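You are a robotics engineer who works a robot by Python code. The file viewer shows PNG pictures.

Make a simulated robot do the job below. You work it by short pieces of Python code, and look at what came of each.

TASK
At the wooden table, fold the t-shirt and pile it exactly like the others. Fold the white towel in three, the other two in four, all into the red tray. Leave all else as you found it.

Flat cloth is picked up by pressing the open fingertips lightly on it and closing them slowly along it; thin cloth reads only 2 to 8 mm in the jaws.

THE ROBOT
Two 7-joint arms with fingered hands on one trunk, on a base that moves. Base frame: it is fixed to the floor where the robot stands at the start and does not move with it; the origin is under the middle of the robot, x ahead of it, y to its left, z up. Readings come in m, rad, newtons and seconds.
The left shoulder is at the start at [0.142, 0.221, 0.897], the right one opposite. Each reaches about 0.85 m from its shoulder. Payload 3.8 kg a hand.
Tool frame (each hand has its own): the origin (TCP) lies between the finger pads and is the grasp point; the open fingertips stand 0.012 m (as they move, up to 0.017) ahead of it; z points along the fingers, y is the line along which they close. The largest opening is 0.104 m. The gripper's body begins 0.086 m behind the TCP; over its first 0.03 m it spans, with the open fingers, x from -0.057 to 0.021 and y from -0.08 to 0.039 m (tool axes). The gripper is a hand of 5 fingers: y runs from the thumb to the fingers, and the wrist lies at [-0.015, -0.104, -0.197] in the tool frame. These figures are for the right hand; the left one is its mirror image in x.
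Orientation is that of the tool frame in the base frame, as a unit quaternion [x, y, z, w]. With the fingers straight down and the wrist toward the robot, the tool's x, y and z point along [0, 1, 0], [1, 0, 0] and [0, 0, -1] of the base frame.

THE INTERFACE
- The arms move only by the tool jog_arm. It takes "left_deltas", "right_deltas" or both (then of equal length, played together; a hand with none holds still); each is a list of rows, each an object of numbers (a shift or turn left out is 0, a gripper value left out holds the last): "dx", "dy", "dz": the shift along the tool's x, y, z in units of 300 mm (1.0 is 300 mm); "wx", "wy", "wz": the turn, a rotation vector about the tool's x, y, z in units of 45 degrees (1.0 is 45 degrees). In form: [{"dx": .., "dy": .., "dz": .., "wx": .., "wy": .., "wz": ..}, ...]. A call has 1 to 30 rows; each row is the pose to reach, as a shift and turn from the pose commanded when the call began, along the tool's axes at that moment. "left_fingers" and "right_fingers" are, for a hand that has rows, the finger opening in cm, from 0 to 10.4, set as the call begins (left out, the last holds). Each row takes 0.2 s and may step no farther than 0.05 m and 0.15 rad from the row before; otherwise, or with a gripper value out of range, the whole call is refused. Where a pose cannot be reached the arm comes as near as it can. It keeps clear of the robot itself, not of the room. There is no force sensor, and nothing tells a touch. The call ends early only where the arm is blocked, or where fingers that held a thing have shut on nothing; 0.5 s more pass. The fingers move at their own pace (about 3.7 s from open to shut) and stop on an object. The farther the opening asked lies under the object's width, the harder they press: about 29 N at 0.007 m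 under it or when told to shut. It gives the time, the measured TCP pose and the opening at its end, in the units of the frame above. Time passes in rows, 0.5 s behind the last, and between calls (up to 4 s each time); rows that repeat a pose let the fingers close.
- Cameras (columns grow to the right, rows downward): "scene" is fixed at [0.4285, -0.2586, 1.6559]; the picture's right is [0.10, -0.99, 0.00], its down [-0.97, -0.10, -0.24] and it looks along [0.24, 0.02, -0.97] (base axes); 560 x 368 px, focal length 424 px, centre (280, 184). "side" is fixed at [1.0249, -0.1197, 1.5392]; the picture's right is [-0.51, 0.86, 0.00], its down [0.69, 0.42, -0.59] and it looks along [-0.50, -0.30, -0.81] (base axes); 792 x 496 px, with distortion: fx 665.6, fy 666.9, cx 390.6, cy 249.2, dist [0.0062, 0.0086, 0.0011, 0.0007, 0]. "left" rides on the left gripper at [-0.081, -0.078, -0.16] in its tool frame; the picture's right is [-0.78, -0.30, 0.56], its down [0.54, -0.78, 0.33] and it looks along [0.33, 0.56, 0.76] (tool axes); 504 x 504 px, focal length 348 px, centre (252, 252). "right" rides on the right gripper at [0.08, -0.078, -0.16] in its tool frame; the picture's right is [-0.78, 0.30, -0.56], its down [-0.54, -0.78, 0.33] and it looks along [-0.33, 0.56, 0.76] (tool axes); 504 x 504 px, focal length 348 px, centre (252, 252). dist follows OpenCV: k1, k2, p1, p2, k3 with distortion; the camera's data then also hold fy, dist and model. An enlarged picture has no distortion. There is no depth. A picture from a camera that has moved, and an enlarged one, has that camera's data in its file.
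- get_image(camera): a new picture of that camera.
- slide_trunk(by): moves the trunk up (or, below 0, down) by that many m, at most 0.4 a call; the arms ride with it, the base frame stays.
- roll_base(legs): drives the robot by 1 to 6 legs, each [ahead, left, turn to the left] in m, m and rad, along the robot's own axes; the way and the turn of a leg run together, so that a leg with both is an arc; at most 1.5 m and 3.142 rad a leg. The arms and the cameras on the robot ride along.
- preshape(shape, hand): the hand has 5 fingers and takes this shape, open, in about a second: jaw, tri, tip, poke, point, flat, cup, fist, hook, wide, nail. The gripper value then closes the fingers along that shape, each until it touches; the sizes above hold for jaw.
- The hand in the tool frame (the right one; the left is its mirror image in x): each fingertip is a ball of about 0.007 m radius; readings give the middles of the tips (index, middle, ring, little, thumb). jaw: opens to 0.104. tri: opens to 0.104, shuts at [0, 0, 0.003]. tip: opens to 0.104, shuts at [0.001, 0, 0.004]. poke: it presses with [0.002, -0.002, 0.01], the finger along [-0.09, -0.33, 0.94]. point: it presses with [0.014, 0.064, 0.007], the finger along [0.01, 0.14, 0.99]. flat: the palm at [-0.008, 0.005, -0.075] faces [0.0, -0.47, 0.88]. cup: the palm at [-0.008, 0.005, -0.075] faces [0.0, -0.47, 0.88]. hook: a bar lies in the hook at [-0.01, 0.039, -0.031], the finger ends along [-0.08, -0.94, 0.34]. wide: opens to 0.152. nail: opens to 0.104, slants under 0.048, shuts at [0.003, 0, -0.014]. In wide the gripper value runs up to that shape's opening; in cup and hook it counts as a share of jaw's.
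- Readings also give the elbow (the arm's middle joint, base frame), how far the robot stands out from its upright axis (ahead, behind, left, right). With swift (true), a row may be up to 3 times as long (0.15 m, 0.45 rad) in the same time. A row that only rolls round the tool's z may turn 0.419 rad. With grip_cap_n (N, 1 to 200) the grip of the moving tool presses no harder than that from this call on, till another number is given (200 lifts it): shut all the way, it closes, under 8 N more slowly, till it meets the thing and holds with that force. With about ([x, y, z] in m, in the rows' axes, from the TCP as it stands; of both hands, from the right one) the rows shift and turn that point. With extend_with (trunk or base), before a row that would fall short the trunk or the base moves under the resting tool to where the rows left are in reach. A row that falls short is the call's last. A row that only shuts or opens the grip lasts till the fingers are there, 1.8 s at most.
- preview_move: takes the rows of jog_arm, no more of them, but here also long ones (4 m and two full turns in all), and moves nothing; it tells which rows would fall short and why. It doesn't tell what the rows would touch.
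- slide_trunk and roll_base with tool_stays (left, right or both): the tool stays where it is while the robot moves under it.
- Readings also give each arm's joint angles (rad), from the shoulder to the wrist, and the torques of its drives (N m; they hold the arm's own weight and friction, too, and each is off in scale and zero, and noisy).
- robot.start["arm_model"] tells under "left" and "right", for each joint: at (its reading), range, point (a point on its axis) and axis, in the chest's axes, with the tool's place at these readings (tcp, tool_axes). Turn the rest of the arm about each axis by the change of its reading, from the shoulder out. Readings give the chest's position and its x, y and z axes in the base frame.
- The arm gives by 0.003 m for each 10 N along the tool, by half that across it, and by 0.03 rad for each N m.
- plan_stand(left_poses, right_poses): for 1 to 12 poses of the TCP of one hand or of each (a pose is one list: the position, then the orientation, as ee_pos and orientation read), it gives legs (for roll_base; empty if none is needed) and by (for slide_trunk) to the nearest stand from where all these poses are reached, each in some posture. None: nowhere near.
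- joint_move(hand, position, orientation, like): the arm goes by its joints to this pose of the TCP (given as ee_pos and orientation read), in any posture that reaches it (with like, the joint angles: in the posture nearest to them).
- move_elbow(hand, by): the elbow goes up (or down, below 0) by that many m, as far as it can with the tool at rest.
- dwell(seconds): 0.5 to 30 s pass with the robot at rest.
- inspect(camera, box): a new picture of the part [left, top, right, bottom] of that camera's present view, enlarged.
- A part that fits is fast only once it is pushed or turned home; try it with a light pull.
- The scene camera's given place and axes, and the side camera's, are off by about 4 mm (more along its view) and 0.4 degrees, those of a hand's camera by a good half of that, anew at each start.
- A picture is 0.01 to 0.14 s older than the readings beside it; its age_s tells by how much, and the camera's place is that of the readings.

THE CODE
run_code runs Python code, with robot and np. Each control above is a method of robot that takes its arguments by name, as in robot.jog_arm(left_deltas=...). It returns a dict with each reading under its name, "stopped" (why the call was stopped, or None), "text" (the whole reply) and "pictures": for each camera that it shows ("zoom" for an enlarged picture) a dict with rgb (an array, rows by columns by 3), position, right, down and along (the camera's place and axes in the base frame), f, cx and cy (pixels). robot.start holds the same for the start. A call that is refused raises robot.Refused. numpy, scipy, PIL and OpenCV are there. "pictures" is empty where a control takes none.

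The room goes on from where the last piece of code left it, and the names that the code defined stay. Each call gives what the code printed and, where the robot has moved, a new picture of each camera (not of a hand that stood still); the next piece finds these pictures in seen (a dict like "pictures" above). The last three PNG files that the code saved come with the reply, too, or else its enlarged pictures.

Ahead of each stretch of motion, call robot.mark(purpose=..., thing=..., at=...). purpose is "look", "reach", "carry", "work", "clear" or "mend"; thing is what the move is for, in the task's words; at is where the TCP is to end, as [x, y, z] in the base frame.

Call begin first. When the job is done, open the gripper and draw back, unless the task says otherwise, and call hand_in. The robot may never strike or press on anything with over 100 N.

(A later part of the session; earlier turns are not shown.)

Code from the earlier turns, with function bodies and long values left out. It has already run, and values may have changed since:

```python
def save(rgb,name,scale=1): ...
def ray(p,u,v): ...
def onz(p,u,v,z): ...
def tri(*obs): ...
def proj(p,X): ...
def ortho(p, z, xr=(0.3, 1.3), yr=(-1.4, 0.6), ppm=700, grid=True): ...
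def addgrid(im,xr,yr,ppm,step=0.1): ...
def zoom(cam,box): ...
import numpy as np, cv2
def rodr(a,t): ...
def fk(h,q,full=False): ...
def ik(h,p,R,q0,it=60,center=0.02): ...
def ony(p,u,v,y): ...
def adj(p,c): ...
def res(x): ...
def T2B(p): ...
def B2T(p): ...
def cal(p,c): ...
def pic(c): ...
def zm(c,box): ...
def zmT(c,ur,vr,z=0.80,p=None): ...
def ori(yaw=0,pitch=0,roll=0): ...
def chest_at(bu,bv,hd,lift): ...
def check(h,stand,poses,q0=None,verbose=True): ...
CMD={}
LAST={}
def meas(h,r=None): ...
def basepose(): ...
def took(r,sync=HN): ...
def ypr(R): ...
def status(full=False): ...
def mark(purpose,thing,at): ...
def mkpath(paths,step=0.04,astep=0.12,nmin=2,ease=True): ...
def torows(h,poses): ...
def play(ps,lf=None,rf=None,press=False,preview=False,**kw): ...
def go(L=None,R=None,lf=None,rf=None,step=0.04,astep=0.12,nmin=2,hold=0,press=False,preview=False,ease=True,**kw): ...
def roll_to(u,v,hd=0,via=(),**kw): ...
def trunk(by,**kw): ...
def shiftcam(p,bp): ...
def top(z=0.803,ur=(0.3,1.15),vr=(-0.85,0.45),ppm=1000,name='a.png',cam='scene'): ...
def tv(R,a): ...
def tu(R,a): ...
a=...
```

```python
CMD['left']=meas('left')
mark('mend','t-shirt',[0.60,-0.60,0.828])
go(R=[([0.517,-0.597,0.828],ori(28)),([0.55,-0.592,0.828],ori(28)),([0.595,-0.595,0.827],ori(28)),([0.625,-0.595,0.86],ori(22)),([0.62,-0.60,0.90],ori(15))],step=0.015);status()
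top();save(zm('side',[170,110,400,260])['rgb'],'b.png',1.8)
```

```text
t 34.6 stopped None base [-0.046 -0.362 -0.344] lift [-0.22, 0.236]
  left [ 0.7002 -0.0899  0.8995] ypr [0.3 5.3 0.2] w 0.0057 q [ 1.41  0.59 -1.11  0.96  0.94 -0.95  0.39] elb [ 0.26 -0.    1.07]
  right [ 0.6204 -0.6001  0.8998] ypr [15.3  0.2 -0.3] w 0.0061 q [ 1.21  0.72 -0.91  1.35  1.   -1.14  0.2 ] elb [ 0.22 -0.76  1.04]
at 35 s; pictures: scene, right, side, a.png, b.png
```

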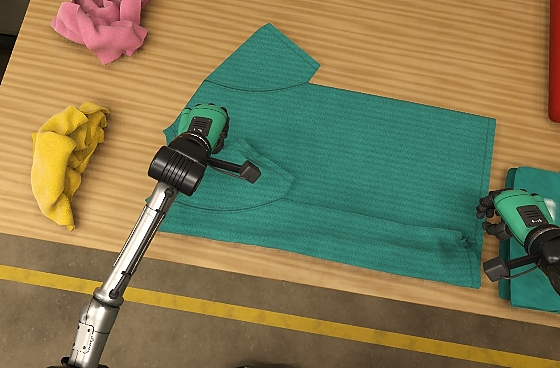

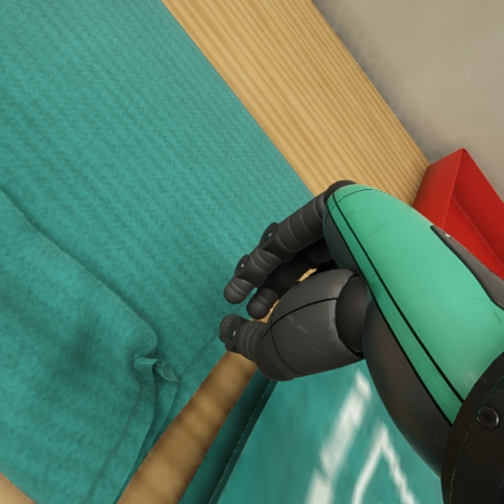

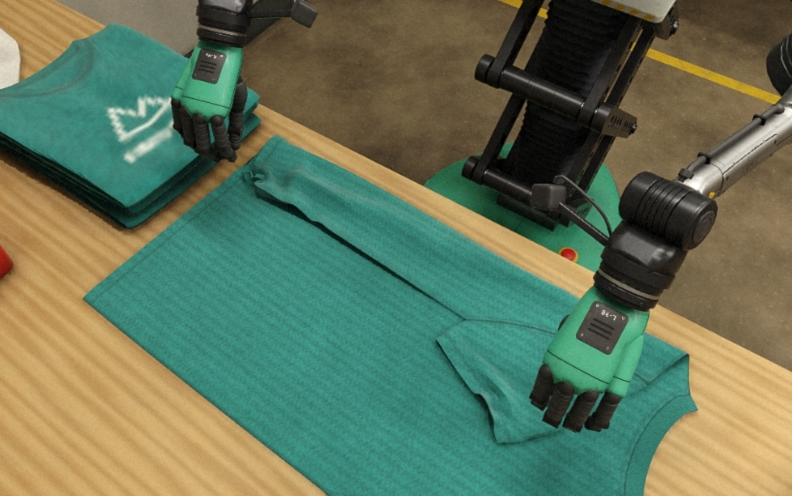

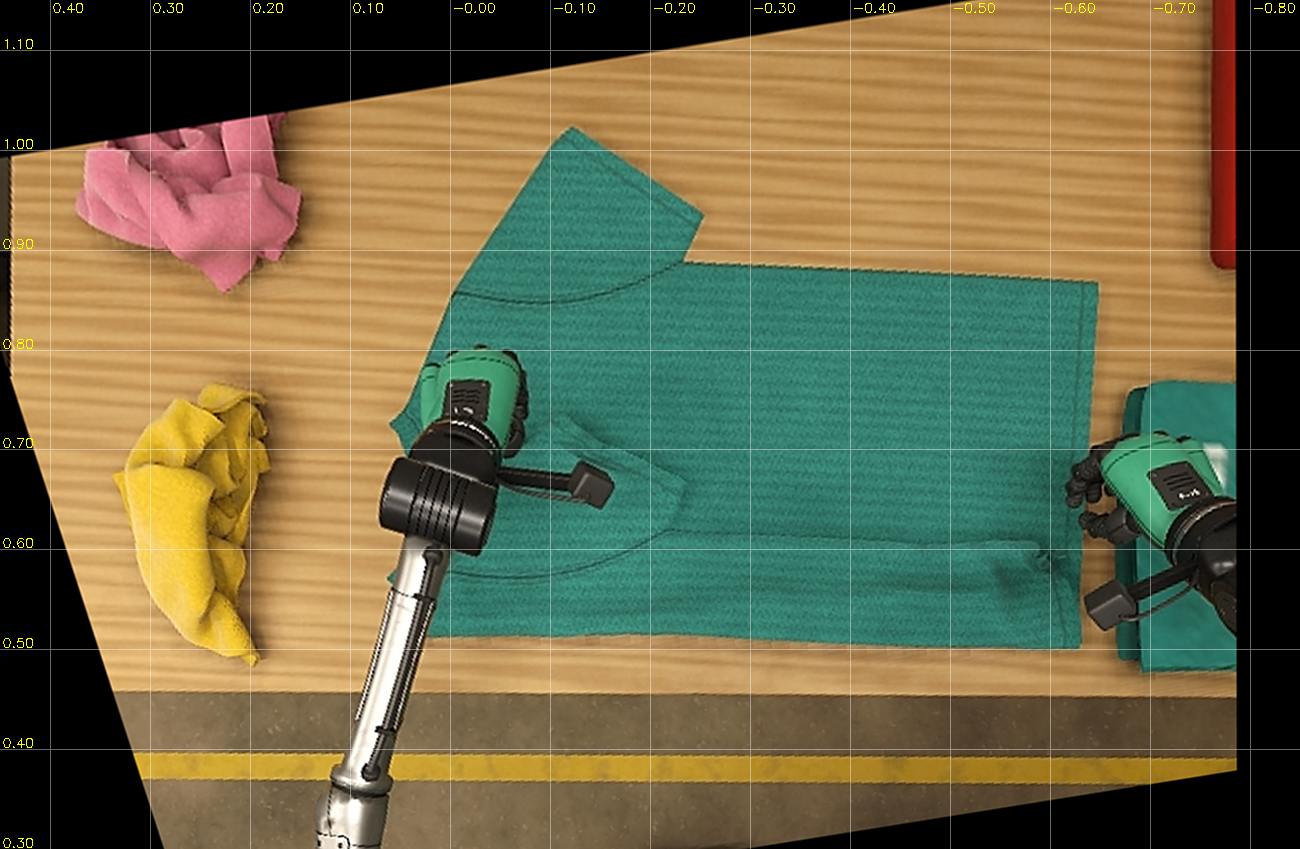

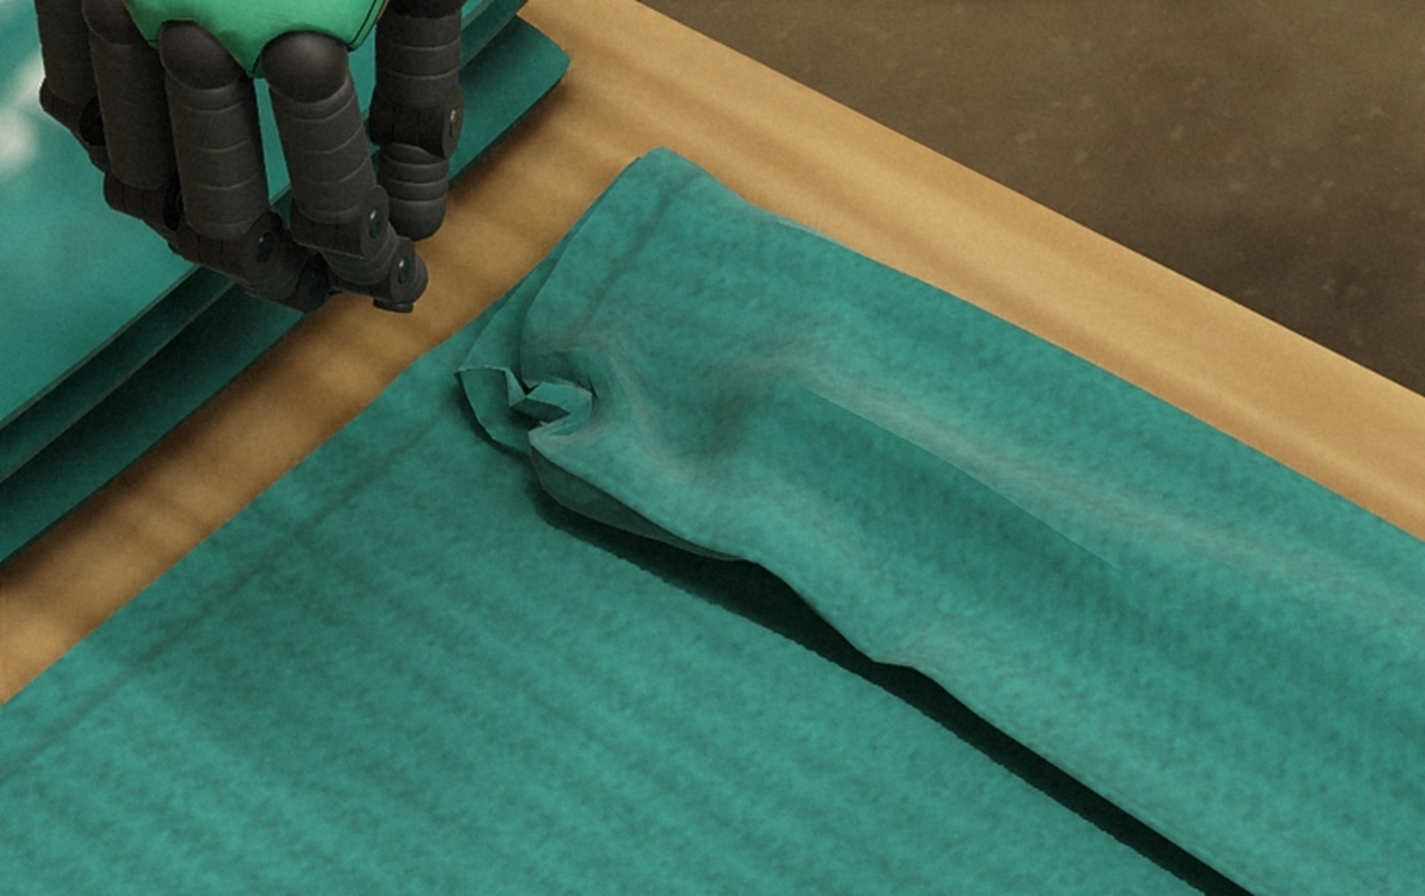

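```python
st=(0.255,-0.37,0,0.22)
check('left',st,[([0.975,-0.158,0.814],ori(-22)),([0.785,-0.155,0.98],ori(-10,10)),([0.62,-0.15,0.84],ori(0,10))],LAST['left_joint angles']);
check('right',st,[([0.858,-0.63,0.812],ori(80)),([0.775,-0.627,0.89],tv(ori(80),-15)),([0.695,-0.625,0.835],tv(ori(80),-25))],LAST['right_joint angles']);
```

```text
left [ 0.98 -0.16  0.81] err 0.000 0.00 q [ 1.3   0.47 -1.09  0.82  1.19 -0.87 -0.14] margin 0.79 j4 elbow [ 0.56 -0.04  1.04]
left [ 0.78 -0.16  0.98] err 0.000 0.00 q [ 1.23  1.21 -0.99  2.16  0.94 -1.15  0.79] margin 0.36 j4 elbow [0.43 0.12 1.1 ]
left [ 0.62 -0.15  0.84] err 0.069 0.14 q [ 0.77  1.56 -1.24  2.5   0.15 -1.08  1.5 ] margin 0.01 j4 elbow [0.33 0.14 1.12]
right [ 0.86 -0.63  0.81] err 0.000 0.00 q [ 1.18  0.66 -0.91  0.93  1.69 -1.37 -1.34] margin 0.64 j6 elbow [ 0.53 -0.75  1.03]
right [ 0.78 -0.63  0.89] err 0.000 0.00 q [ 0.86  1.15 -0.7   1.76  1.73 -1.1  -1.12] margin 0.75 j4 elbow [ 0.41 -0.85  1.05]
right [ 0.7  -0.62  0.84] err 0.000 0.00 q [ 0.41  1.54 -0.66  2.12  1.84 -0.52 -1.29] margin 0.39 j4 elbow [ 0.34 -0.88  1.12]
at 35 s; pictures: none, as the robot has not moved
```

```python
mark('reach','t-shirt',[0.978,-0.158,0.83])
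roll_to(0.255,-0.37,0);status()
gL=np.array([0.977,-0.158,0.832]);gR=np.array([0.855,-0.626,0.832])
a=dict(L=[(gL+[0,0.01,0.03],ori(-20)),(gL,ori(-24))],R=[(gR+[0.01,0.0,0.04],ori(68)),(gR,ori(80))],lf=2.3,rf=2.3)
r=go(**a,preview=True)
if 'every row' in r['text']:
    go(**a);status(True)
```

```text
t 38.0 stopped None base [ 0.259 -0.368  0.172] lift [-0.219, 0.237]
  left [ 1.0006 -0.0925  0.9001] ypr [0.5 5.2 0.1] w 0.0057 q [ 1.4   0.59 -1.11  0.97  0.94 -0.95  0.39] elb [ 0.56 -0.01  1.07]
  right [ 0.9239 -0.6029  0.9004] ypr [15.8  0.3 -0.4] w 0.0061 q [ 1.21  0.72 -0.91  1.35  1.   -1.14  0.2 ] elb [ 0.53 -0.77  1.04]
preview 11 rows: every row is in reach
left fingertips at the last pose, as now bent (base frame): [[0.973, -0.218, 0.827], [0.982, -0.203, 0.827], [0.989, -0.189, 0.83], [0.998, -0.176, 0.843], [0.958, -0.204, 0.828]]
right fingertips at the last pose, as now bent (base frame): [[0.818, -0.659, 0.828], [0.834, -0.664, 0.828], [0.85, -0.666, 0.831], [0.866, -0.668, 0.844], [0.819, -0.68, 0.829]]
t 40.7 stopped None base [ 0.259 -0.368  0.172] lift [-0.219, 0.237]
  left [ 0.9775 -0.1585  0.8313] ypr [-23.8  -0.2  -0.1] w 0.0235 q [ 1.32  0.47 -1.06  0.83  1.21 -0.92 -0.19] elb [ 0.56 -0.04  1.05]
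    tips [[-0.0056, 0.0184, 0.0042], [0.0112, 0.0183, 0.0038], [0.027, 0.0184, 0.0015], [0.0428, 0.0207, -0.0127], [-0.0004, -0.0195, 0.0031]] tq [18.8, -0.57, 6.83, 3.4, 0.28, 0.64, 0.24]
  right [ 0.8552 -0.6257  0.8318] ypr [80.1  0.1  0. ] w 0.0239 q [ 1.14  0.68 -0.81  1.02  1.62 -1.42 -1.27] elb [ 0.52 -0.76  1.03]
    tips [[0.0057, 0.0204, 0.0036], [-0.0112, 0.0187, 0.0046], [-0.0274, 0.019, 0.0011], [-0.0425, 0.0213, -0.0117], [0.0001, -0.0183, 0.0034]] tq [12.74, 2.56, 4.59, 3.43, 0.64, 0.22, -0.02]
at 41 s; pictures: scene, right, left, side
```

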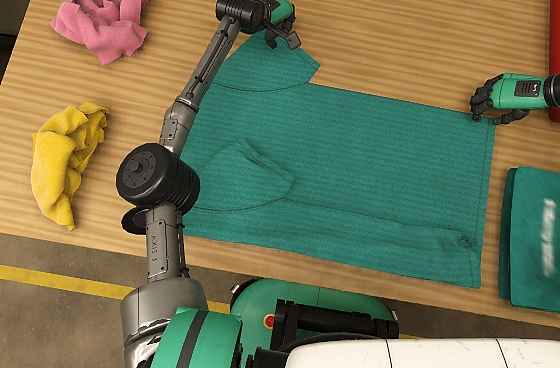

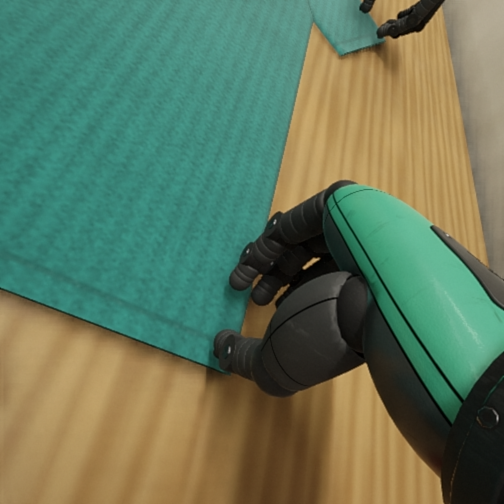

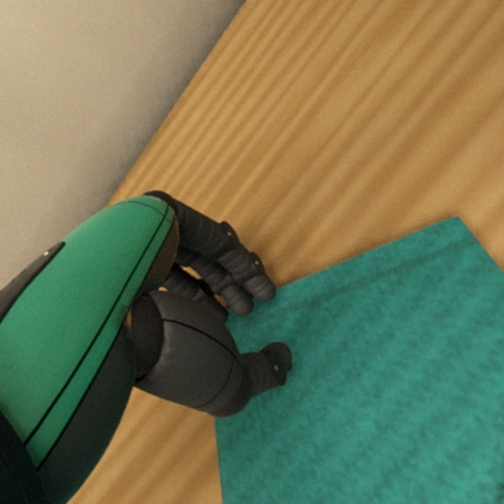

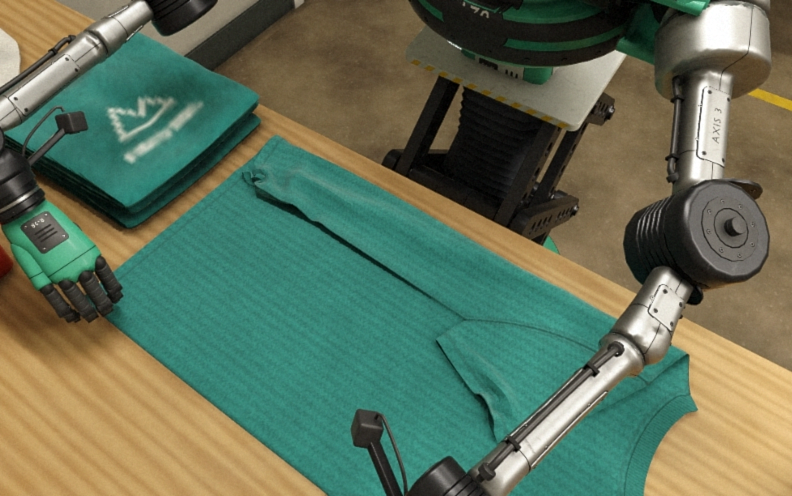

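```python
def aim(h,z=0.803,half=0.08,ppm=4000,pose=None,p=None):
    p=p or zm(h,[60,100,440,480]);t,R=pose or meas(h)
    ur=(t[0]-half,t[0]+half);vr=(t[1]-half,t[1]+half)
    im=addgrid(ortho(p,z,ur,vr,ppm,grid=False),ur,vr,ppm,0.02)
    for i,f in enumerate(LAST[h+'_fingertips']):
        w=t+R@np.array(f);cv2.circle(im,(int((vr[1]-w[1])*ppm),int((ur[1]-w[0])*ppm)),int(0.007*ppm),(255,0,0) if i<4 else (255,128,0),2)
    return im
save(np.hstack([aim('left'),aim('right')]),'a.png')
```

```text
at 41 s; pictures: a.png
```

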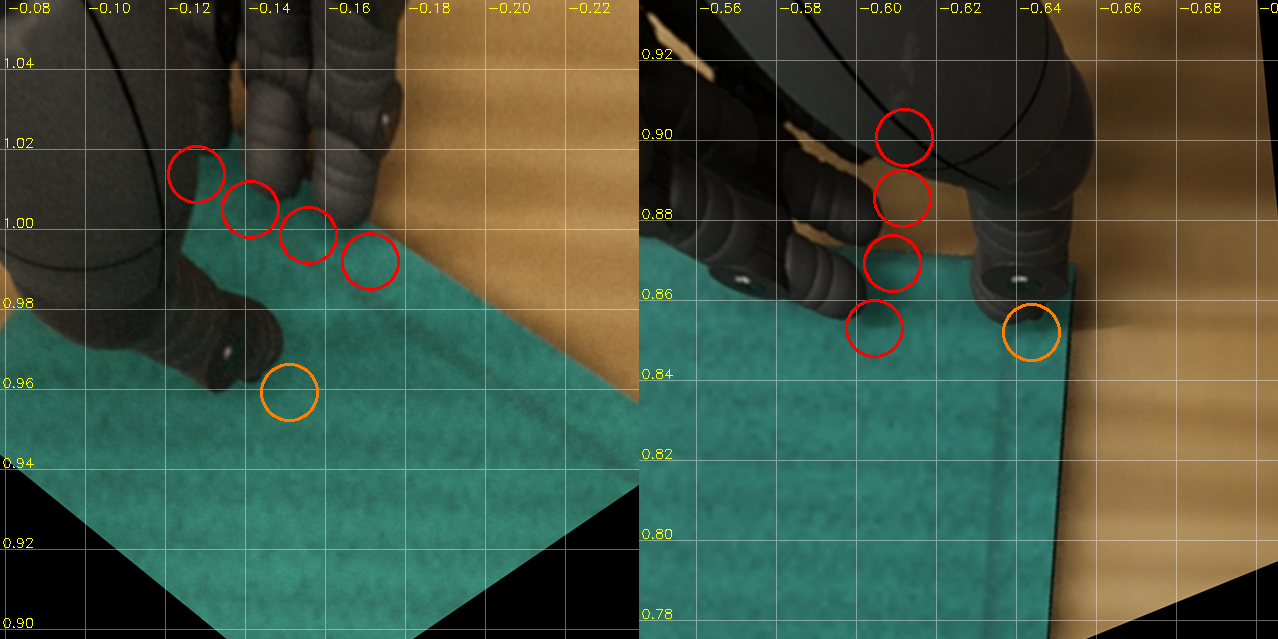

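```python
gL=np.array([0.982,-0.161,0.8135]);gR=np.array([0.859,-0.630,0.811])
go(L=[(gL,ori(-25))],R=[(gR,ori(82))],step=0.01,press=True);status()
go(L=[(gL,ori(-25))],R=[(gR,ori(82))],lf=0,rf=0,nmin=2,hold=4,press=True,grip_cap_n=12);status(True)
def tips(name='a.png'):
    save(np.hstack([zm('left',[150,200,400,450])['rgb'],zm('right',[130,200,380,450])['rgb']]),name,1.5)
tips()
```

```text
off left [-0.0002  0.0001  0.0053] 0.012
  off right [-0.0006  0.0002  0.0041] 0.008
t 42.0 stopped None base [ 0.259 -0.368  0.172] lift [-0.219, 0.237]
  left [ 0.9818 -0.1609  0.8188] ypr [-24.9   0.6   0.2] w 0.0229 q [ 1.31  0.42 -1.05  0.75  1.23 -0.88 -0.26] elb [ 0.57 -0.05  1.04]
  right [ 0.8584 -0.6298  0.8151] ypr [81.7  0.4 -0.1] w 0.0244 q [ 1.15  0.64 -0.81  0.92  1.62 -1.43 -1.36] elb [ 0.53 -0.75  1.02]
  off left [-0.0004 -0.0013  0.006 ] 0.01
  off right [-0.0008 -0.0008  0.0048] 0.008
t 44.5 stopped None base [ 0.259 -0.368  0.172] lift [-0.219, 0.237]
  left [ 0.9816 -0.1623  0.8195] ypr [-24.9   0.6   0.1] w 0.0 q [ 1.31  0.42 -1.05  0.74  1.23 -0.88 -0.26] elb [ 0.57 -0.05  1.05]
    tips [[-0.0058, 0.0051, 0.0043], [0.0113, 0.0041, 0.0042], [0.0264, -0.0009, -0.0001], [0.043, 0.0022, -0.0119], [0.0007, -0.0082, 0.004]] tq [14.39, 0.28, 3.87, 1.84, -0.18, 0.2, 0.08]
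  right [ 0.8582 -0.6308  0.8158] ypr [81.7  0.4 -0.1] w 0.0 q [ 1.15  0.64 -0.81  0.92  1.62 -1.43 -1.36] elb [ 0.53 -0.75  1.02]
    tips [[0.0061, 0.0064, 0.0047], [-0.009, 0.0027, 0.0043], [-0.0276, 0.0, -0.0003], [-0.0414, 0.0009, -0.0114], [0.0003, -0.007, 0.003]] tq [10.09, 1.97, 2.65, 2.28, 0.02, 0.25, -0.17]
at 45 s; pictures: scene, right, left, side, a.png
```

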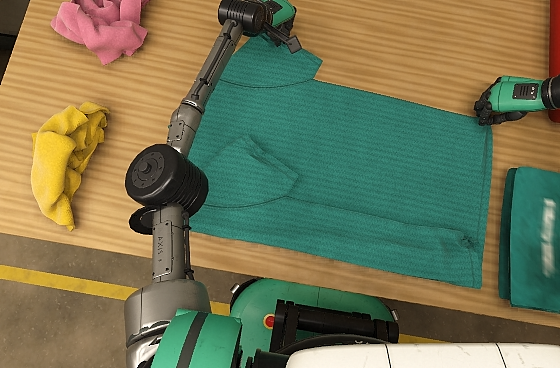

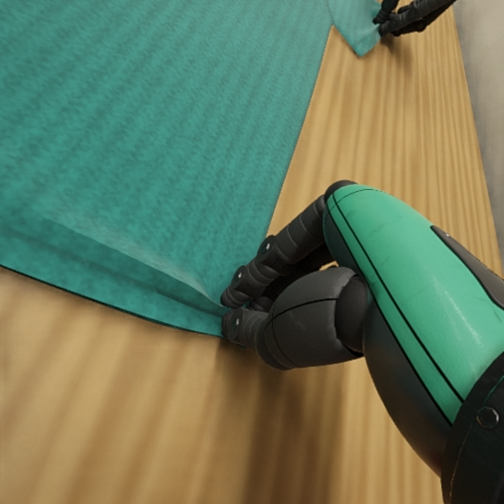

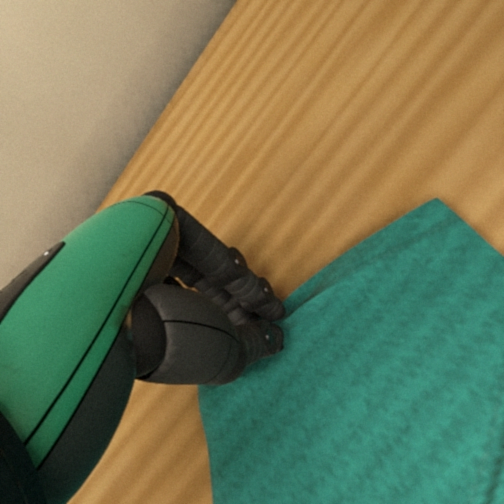

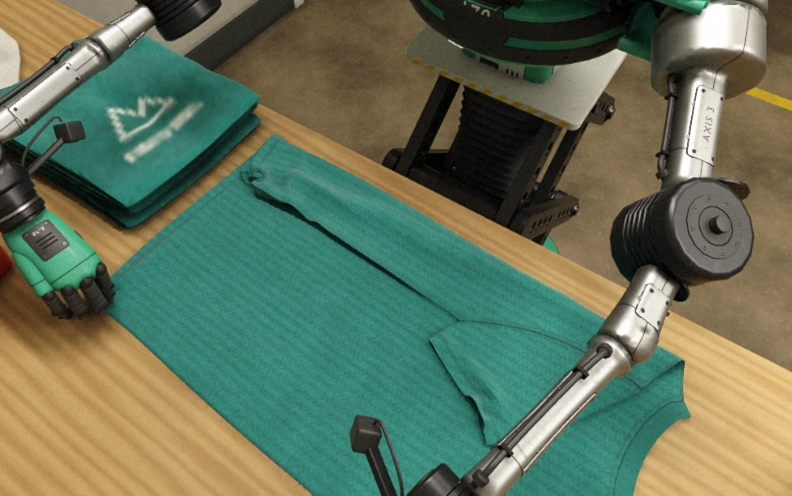

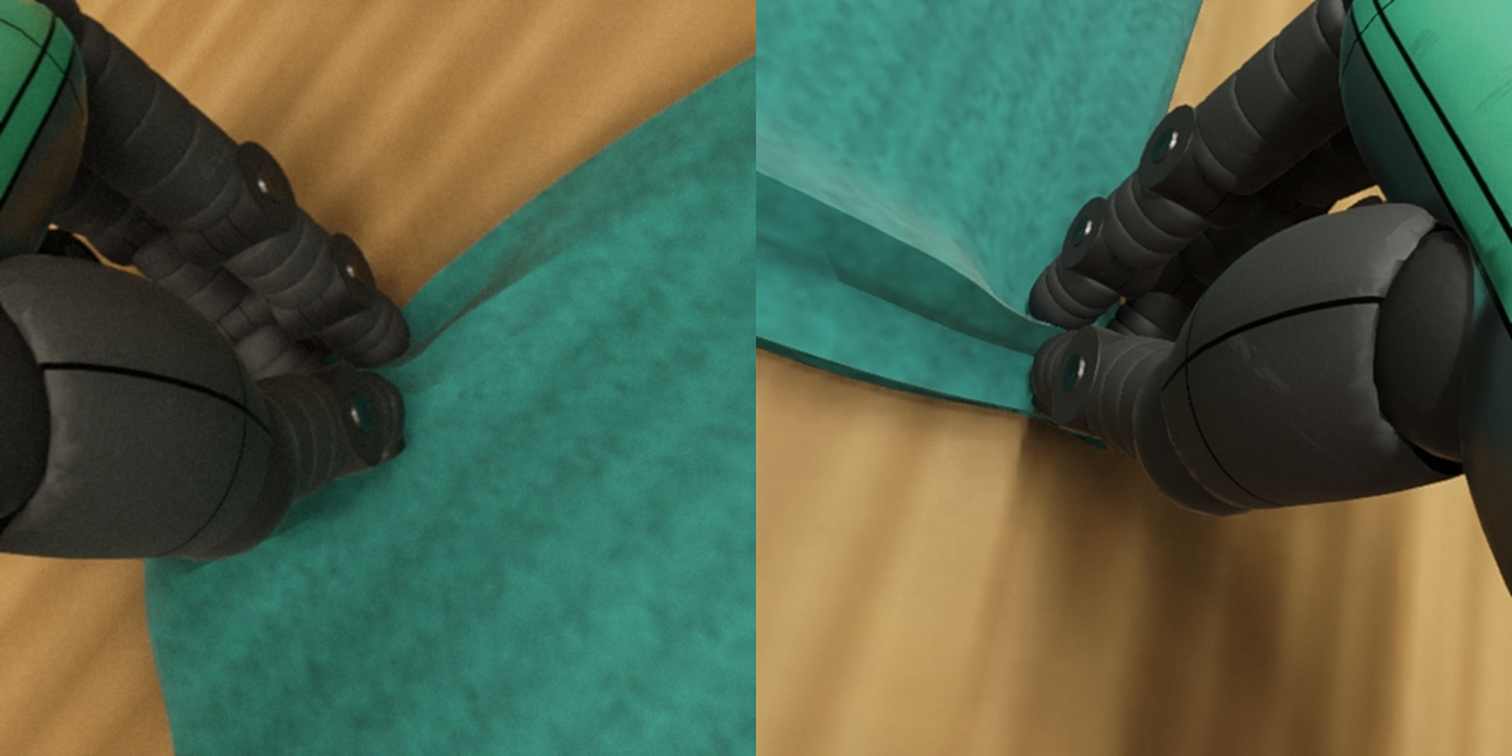

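```python
mark('work','t-shirt',[0.60,-0.16,0.84])
go(L=[([0.965,-0.162,0.86],ori(-22,5)),([0.86,-0.16,0.955],ori(-15,15))],R=[([0.855,-0.631,0.832],ori(82)),([0.84,-0.631,0.862],tv(ori(82),-12))],step=0.025);status()
top();
```

```text
t 46.7 stopped None base [ 0.259 -0.368  0.172] lift [-0.219, 0.237]
  left [ 0.8588 -0.16    0.955 ] ypr [-15.5  15.2   0.4] w 0.0 q [ 1.18  1.06 -1.    1.9   0.89 -0.94  0.6 ] elb [0.46 0.09 1.07]
  right [ 0.8402 -0.6316  0.8622] ypr [ 81.9   1.7 -11.8] w 0.0 q [ 1.01  0.88 -0.75  1.38  1.66 -1.26 -1.26] elb [ 0.48 -0.8   1.03]
at 47 s; pictures: scene, right, left, side, a.png
```

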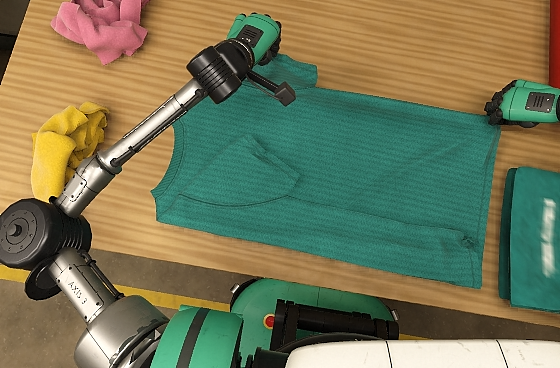

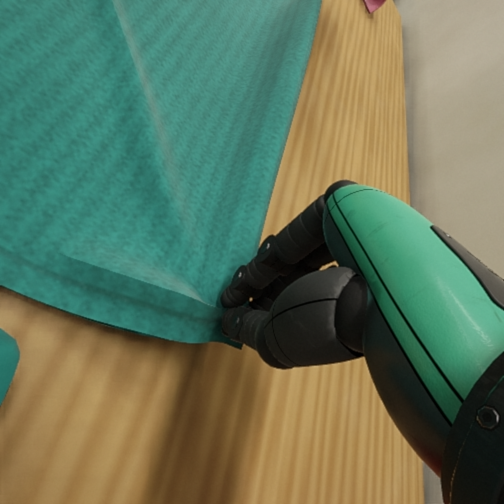

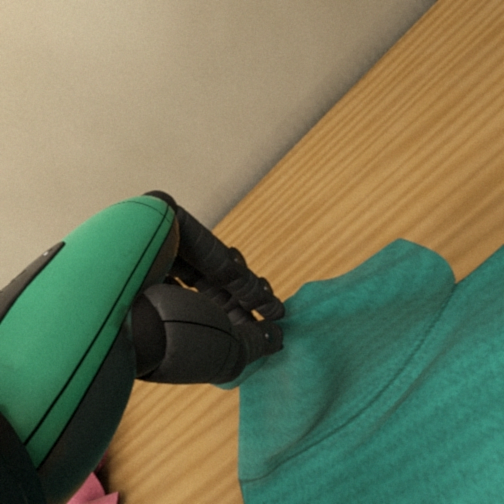

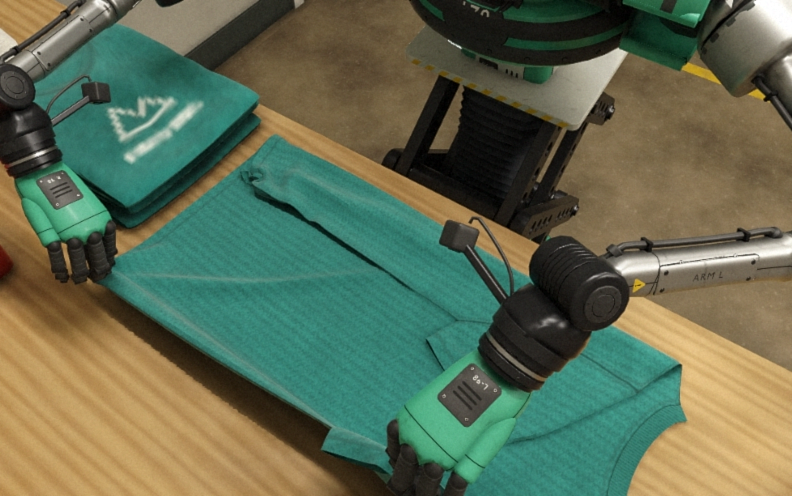

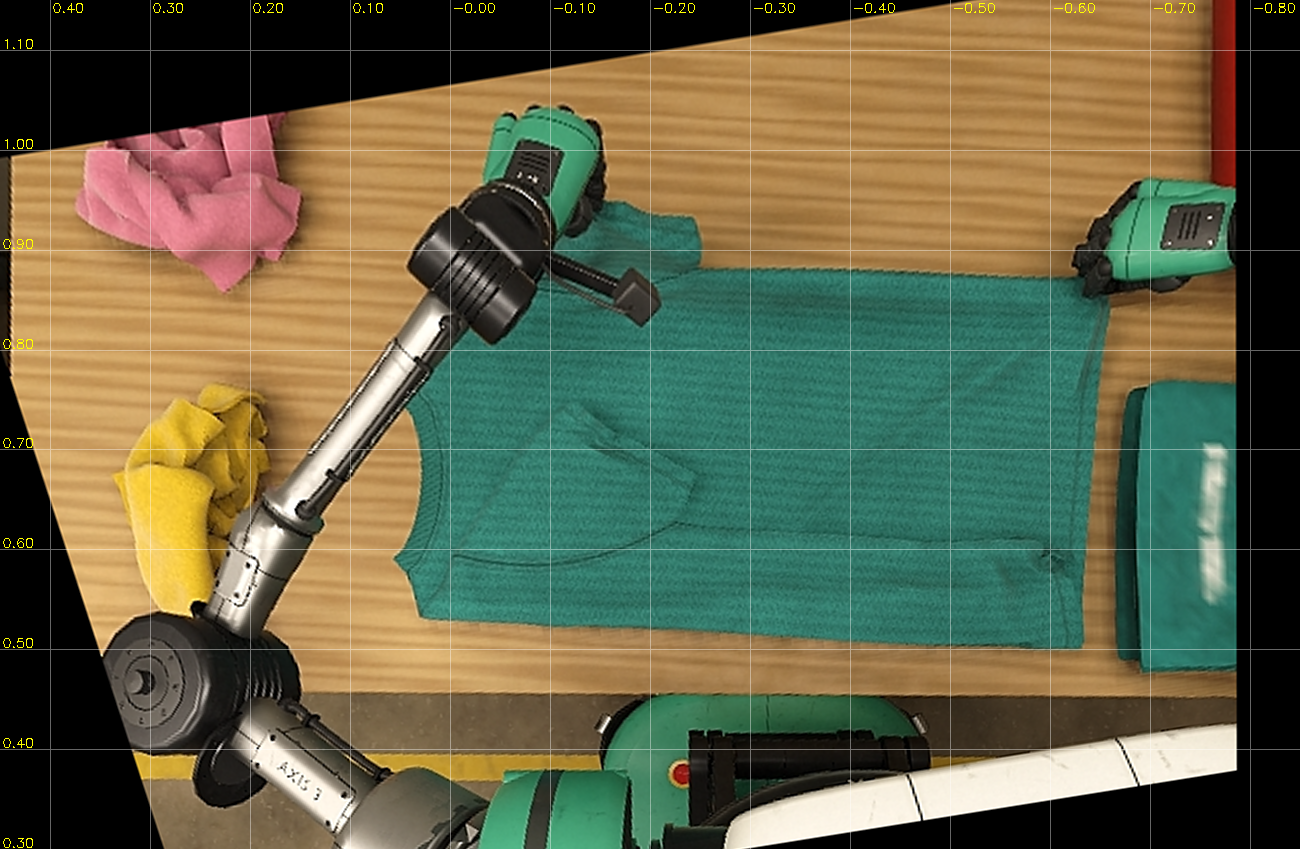

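```python
roll_to(0.139,-0.368,0.172);status()
a=dict(L=[([0.675,-0.151,0.915],ori(-5,18)),([0.625,-0.147,0.848],ori(0,20))],R=[([0.708,-0.626,0.853],tv(ori(84),-20)),([0.699,-0.624,0.838],tv(ori(85),-25))],step=0.025)
r=go(**a,preview=True)
if 'every row' in r['text']:
    go(**a);status();top();save(zmT('side',(0.5,0.82),(-0.68,0.05))['rgb'],'b.png',2)
```

```text
t 49.1 stopped None base [ 0.141 -0.37   0.   ] lift [-0.22, 0.236]
  left [ 0.7423 -0.1603  0.9541] ypr [-15.   15.1   0.3] w 0.0 q [ 1.18  1.06 -1.    1.9   0.87 -0.95  0.61] elb [0.34 0.09 1.07]
  right [ 0.7226 -0.6317  0.8609] ypr [ 81.7   1.7 -11.7] w 0.0 q [ 1.01  0.88 -0.75  1.38  1.66 -1.26 -1.26] elb [ 0.36 -0.8   1.03]
preview 8 rows: every row is in reach
left fingertips at the last pose, as now bent (base frame): [[0.622, -0.185, 0.845], [0.621, -0.168, 0.846], [0.616, -0.152, 0.848], [0.615, -0.136, 0.86], [0.609, -0.178, 0.841]]
right fingertips at the last pose, as now bent (base frame): [[0.662, -0.653, 0.832], [0.676, -0.658, 0.84], [0.689, -0.663, 0.851], [0.697, -0.664, 0.868], [0.665, -0.666, 0.836]]
t 51.3 stopped None base [ 0.141 -0.37   0.   ] lift [-0.22, 0.236]
  left [ 0.6244 -0.1472  0.8486] ypr [ 0.1 20.   0. ] w 0.0 q [ 0.74  1.29 -1.06  2.32  0.11 -1.01  1.38] elb [0.26 0.12 1.06]
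  right [ 0.6984 -0.6243  0.8387] ypr [ 85.6   2.3 -24.7] w 0.0 q [ 0.77  1.03 -0.69  1.64  1.66 -0.98 -1.38] elb [ 0.31 -0.83  1.02]
at 52 s; pictures: scene, right, left, side, a.png, b.png
```

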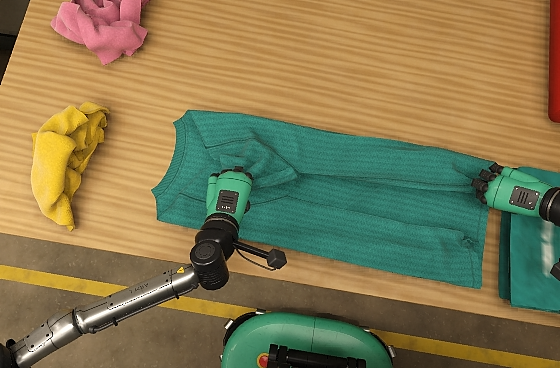

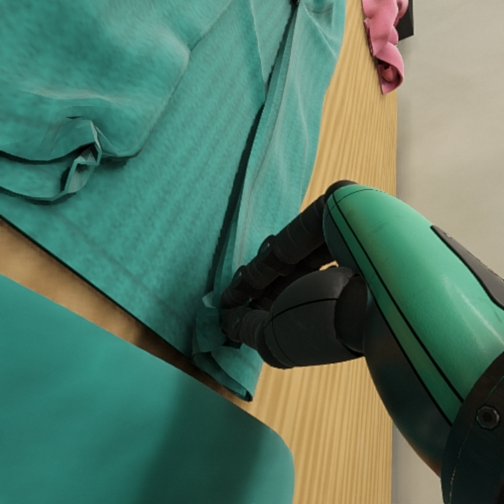

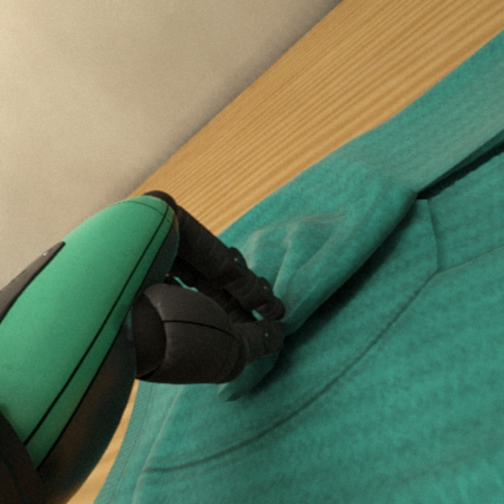

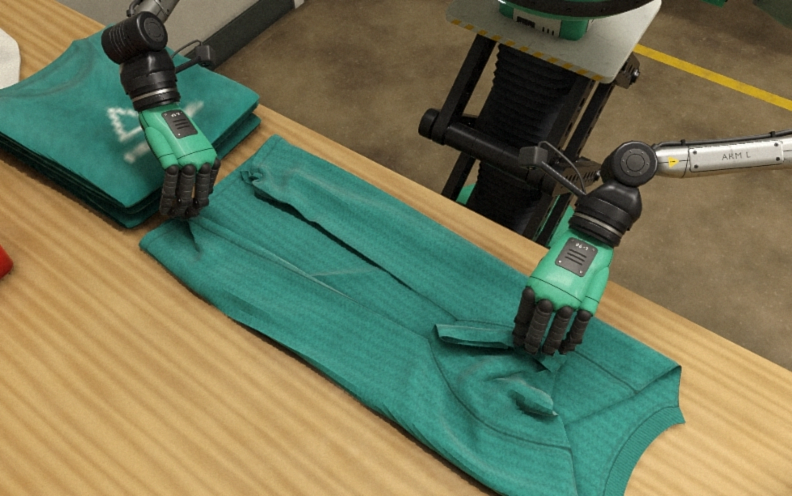

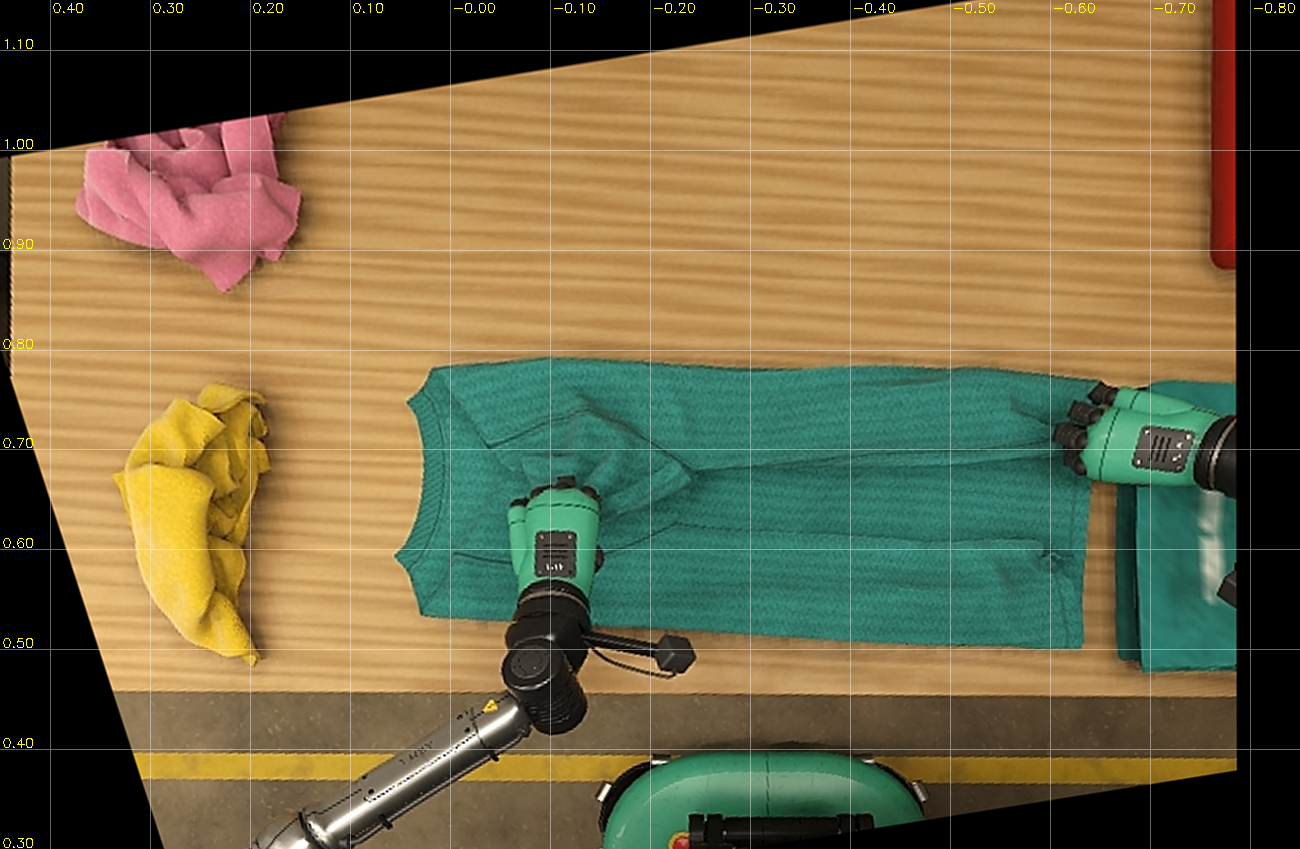

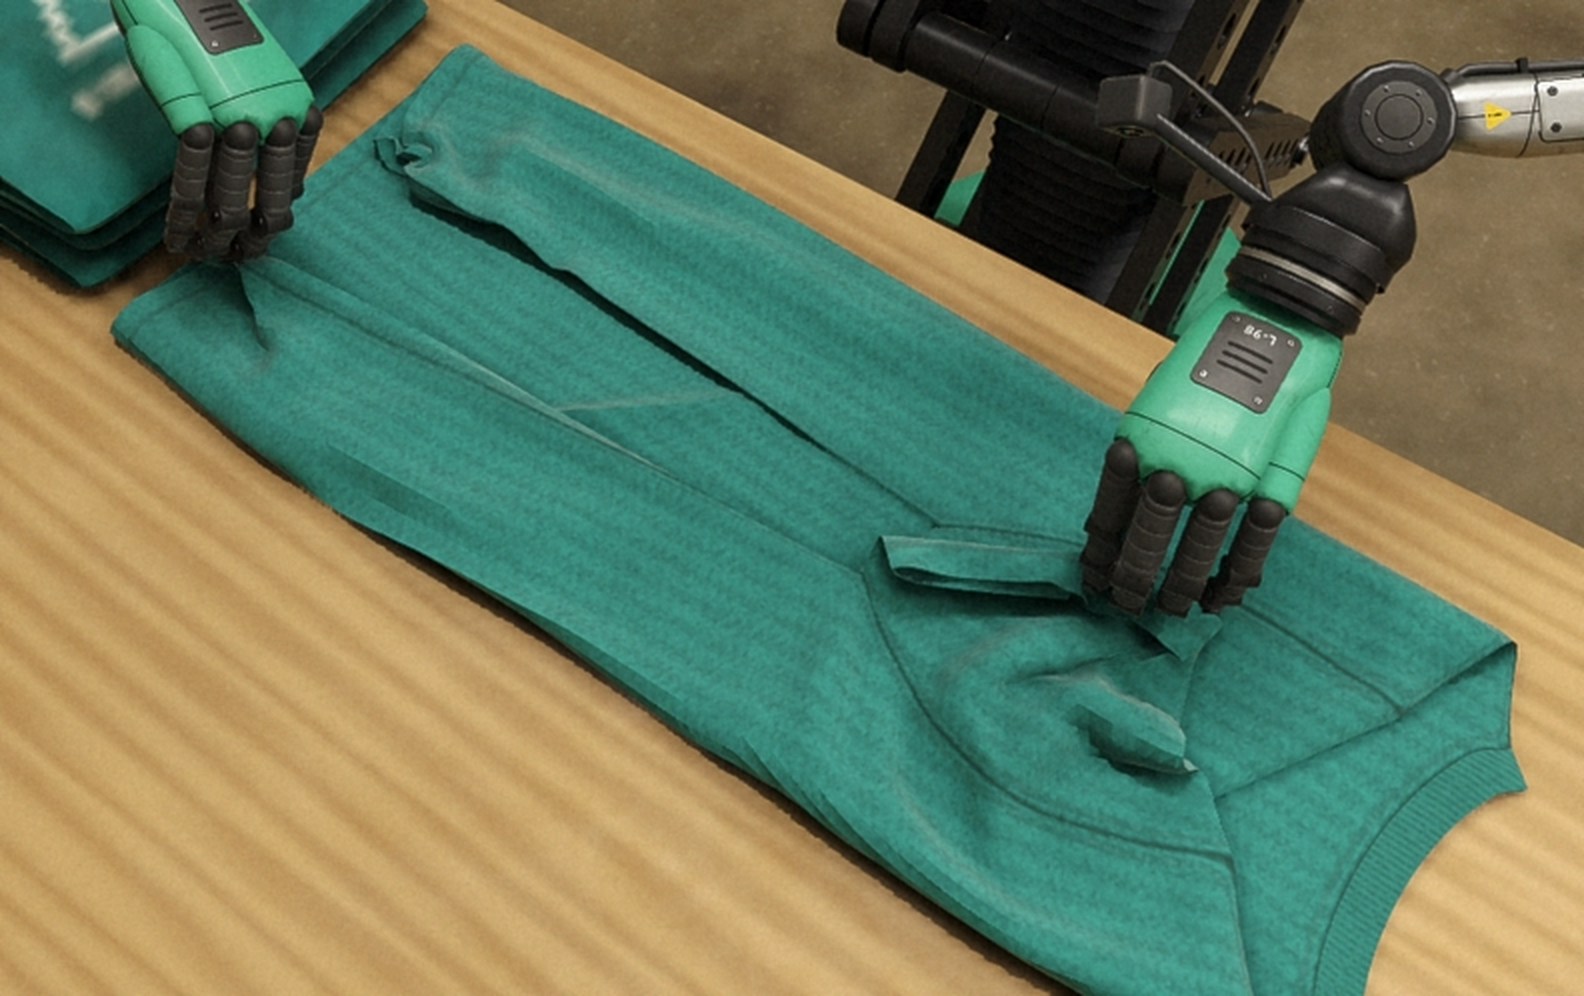

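```python
mark('clear','t-shirt',[0.63,-0.14,0.86])
pl,Rl=CMD['left'];pr,Rr=CMD['right']
go(L=[(pl+[-0.004,-0.003,-0.003],Rl)],R=[(pr+[-0.003,0.002,0.002],Rr)],lf=2.5,rf=2.0,nmin=3)
go(L=[([0.63,-0.14,0.875],ori(0,10)),([0.70,-0.09,0.885],ori(0,0))],R=[([0.685,-0.61,0.875],tv(ori(75),-15)),([0.64,-0.55,0.93],ori(45))],lf=1);status()
top();save(zmT('side',(0.5,0.82),(-0.68,0.05))['rgb'],'b.png',2)
```

```text
t 55.4 stopped None base [ 0.141 -0.37   0.   ] lift [-0.22, 0.236]
  left [ 0.7002 -0.0895  0.8855] ypr [-0.3  0.4 -0.1] w 0.0103 q [ 1.07  1.13 -0.98  1.87  0.9  -1.13  0.73] elb [0.32 0.1  1.07]
  right [ 0.6402 -0.5493  0.9297] ypr [44.8  0.  -0.4] w 0.0191 q [ 0.97  1.04 -0.75  2.    1.31 -1.19 -0.01] elb [ 0.33 -0.83  1.05]
at 55 s; pictures: scene, right, left, side, a.png, b.png
```

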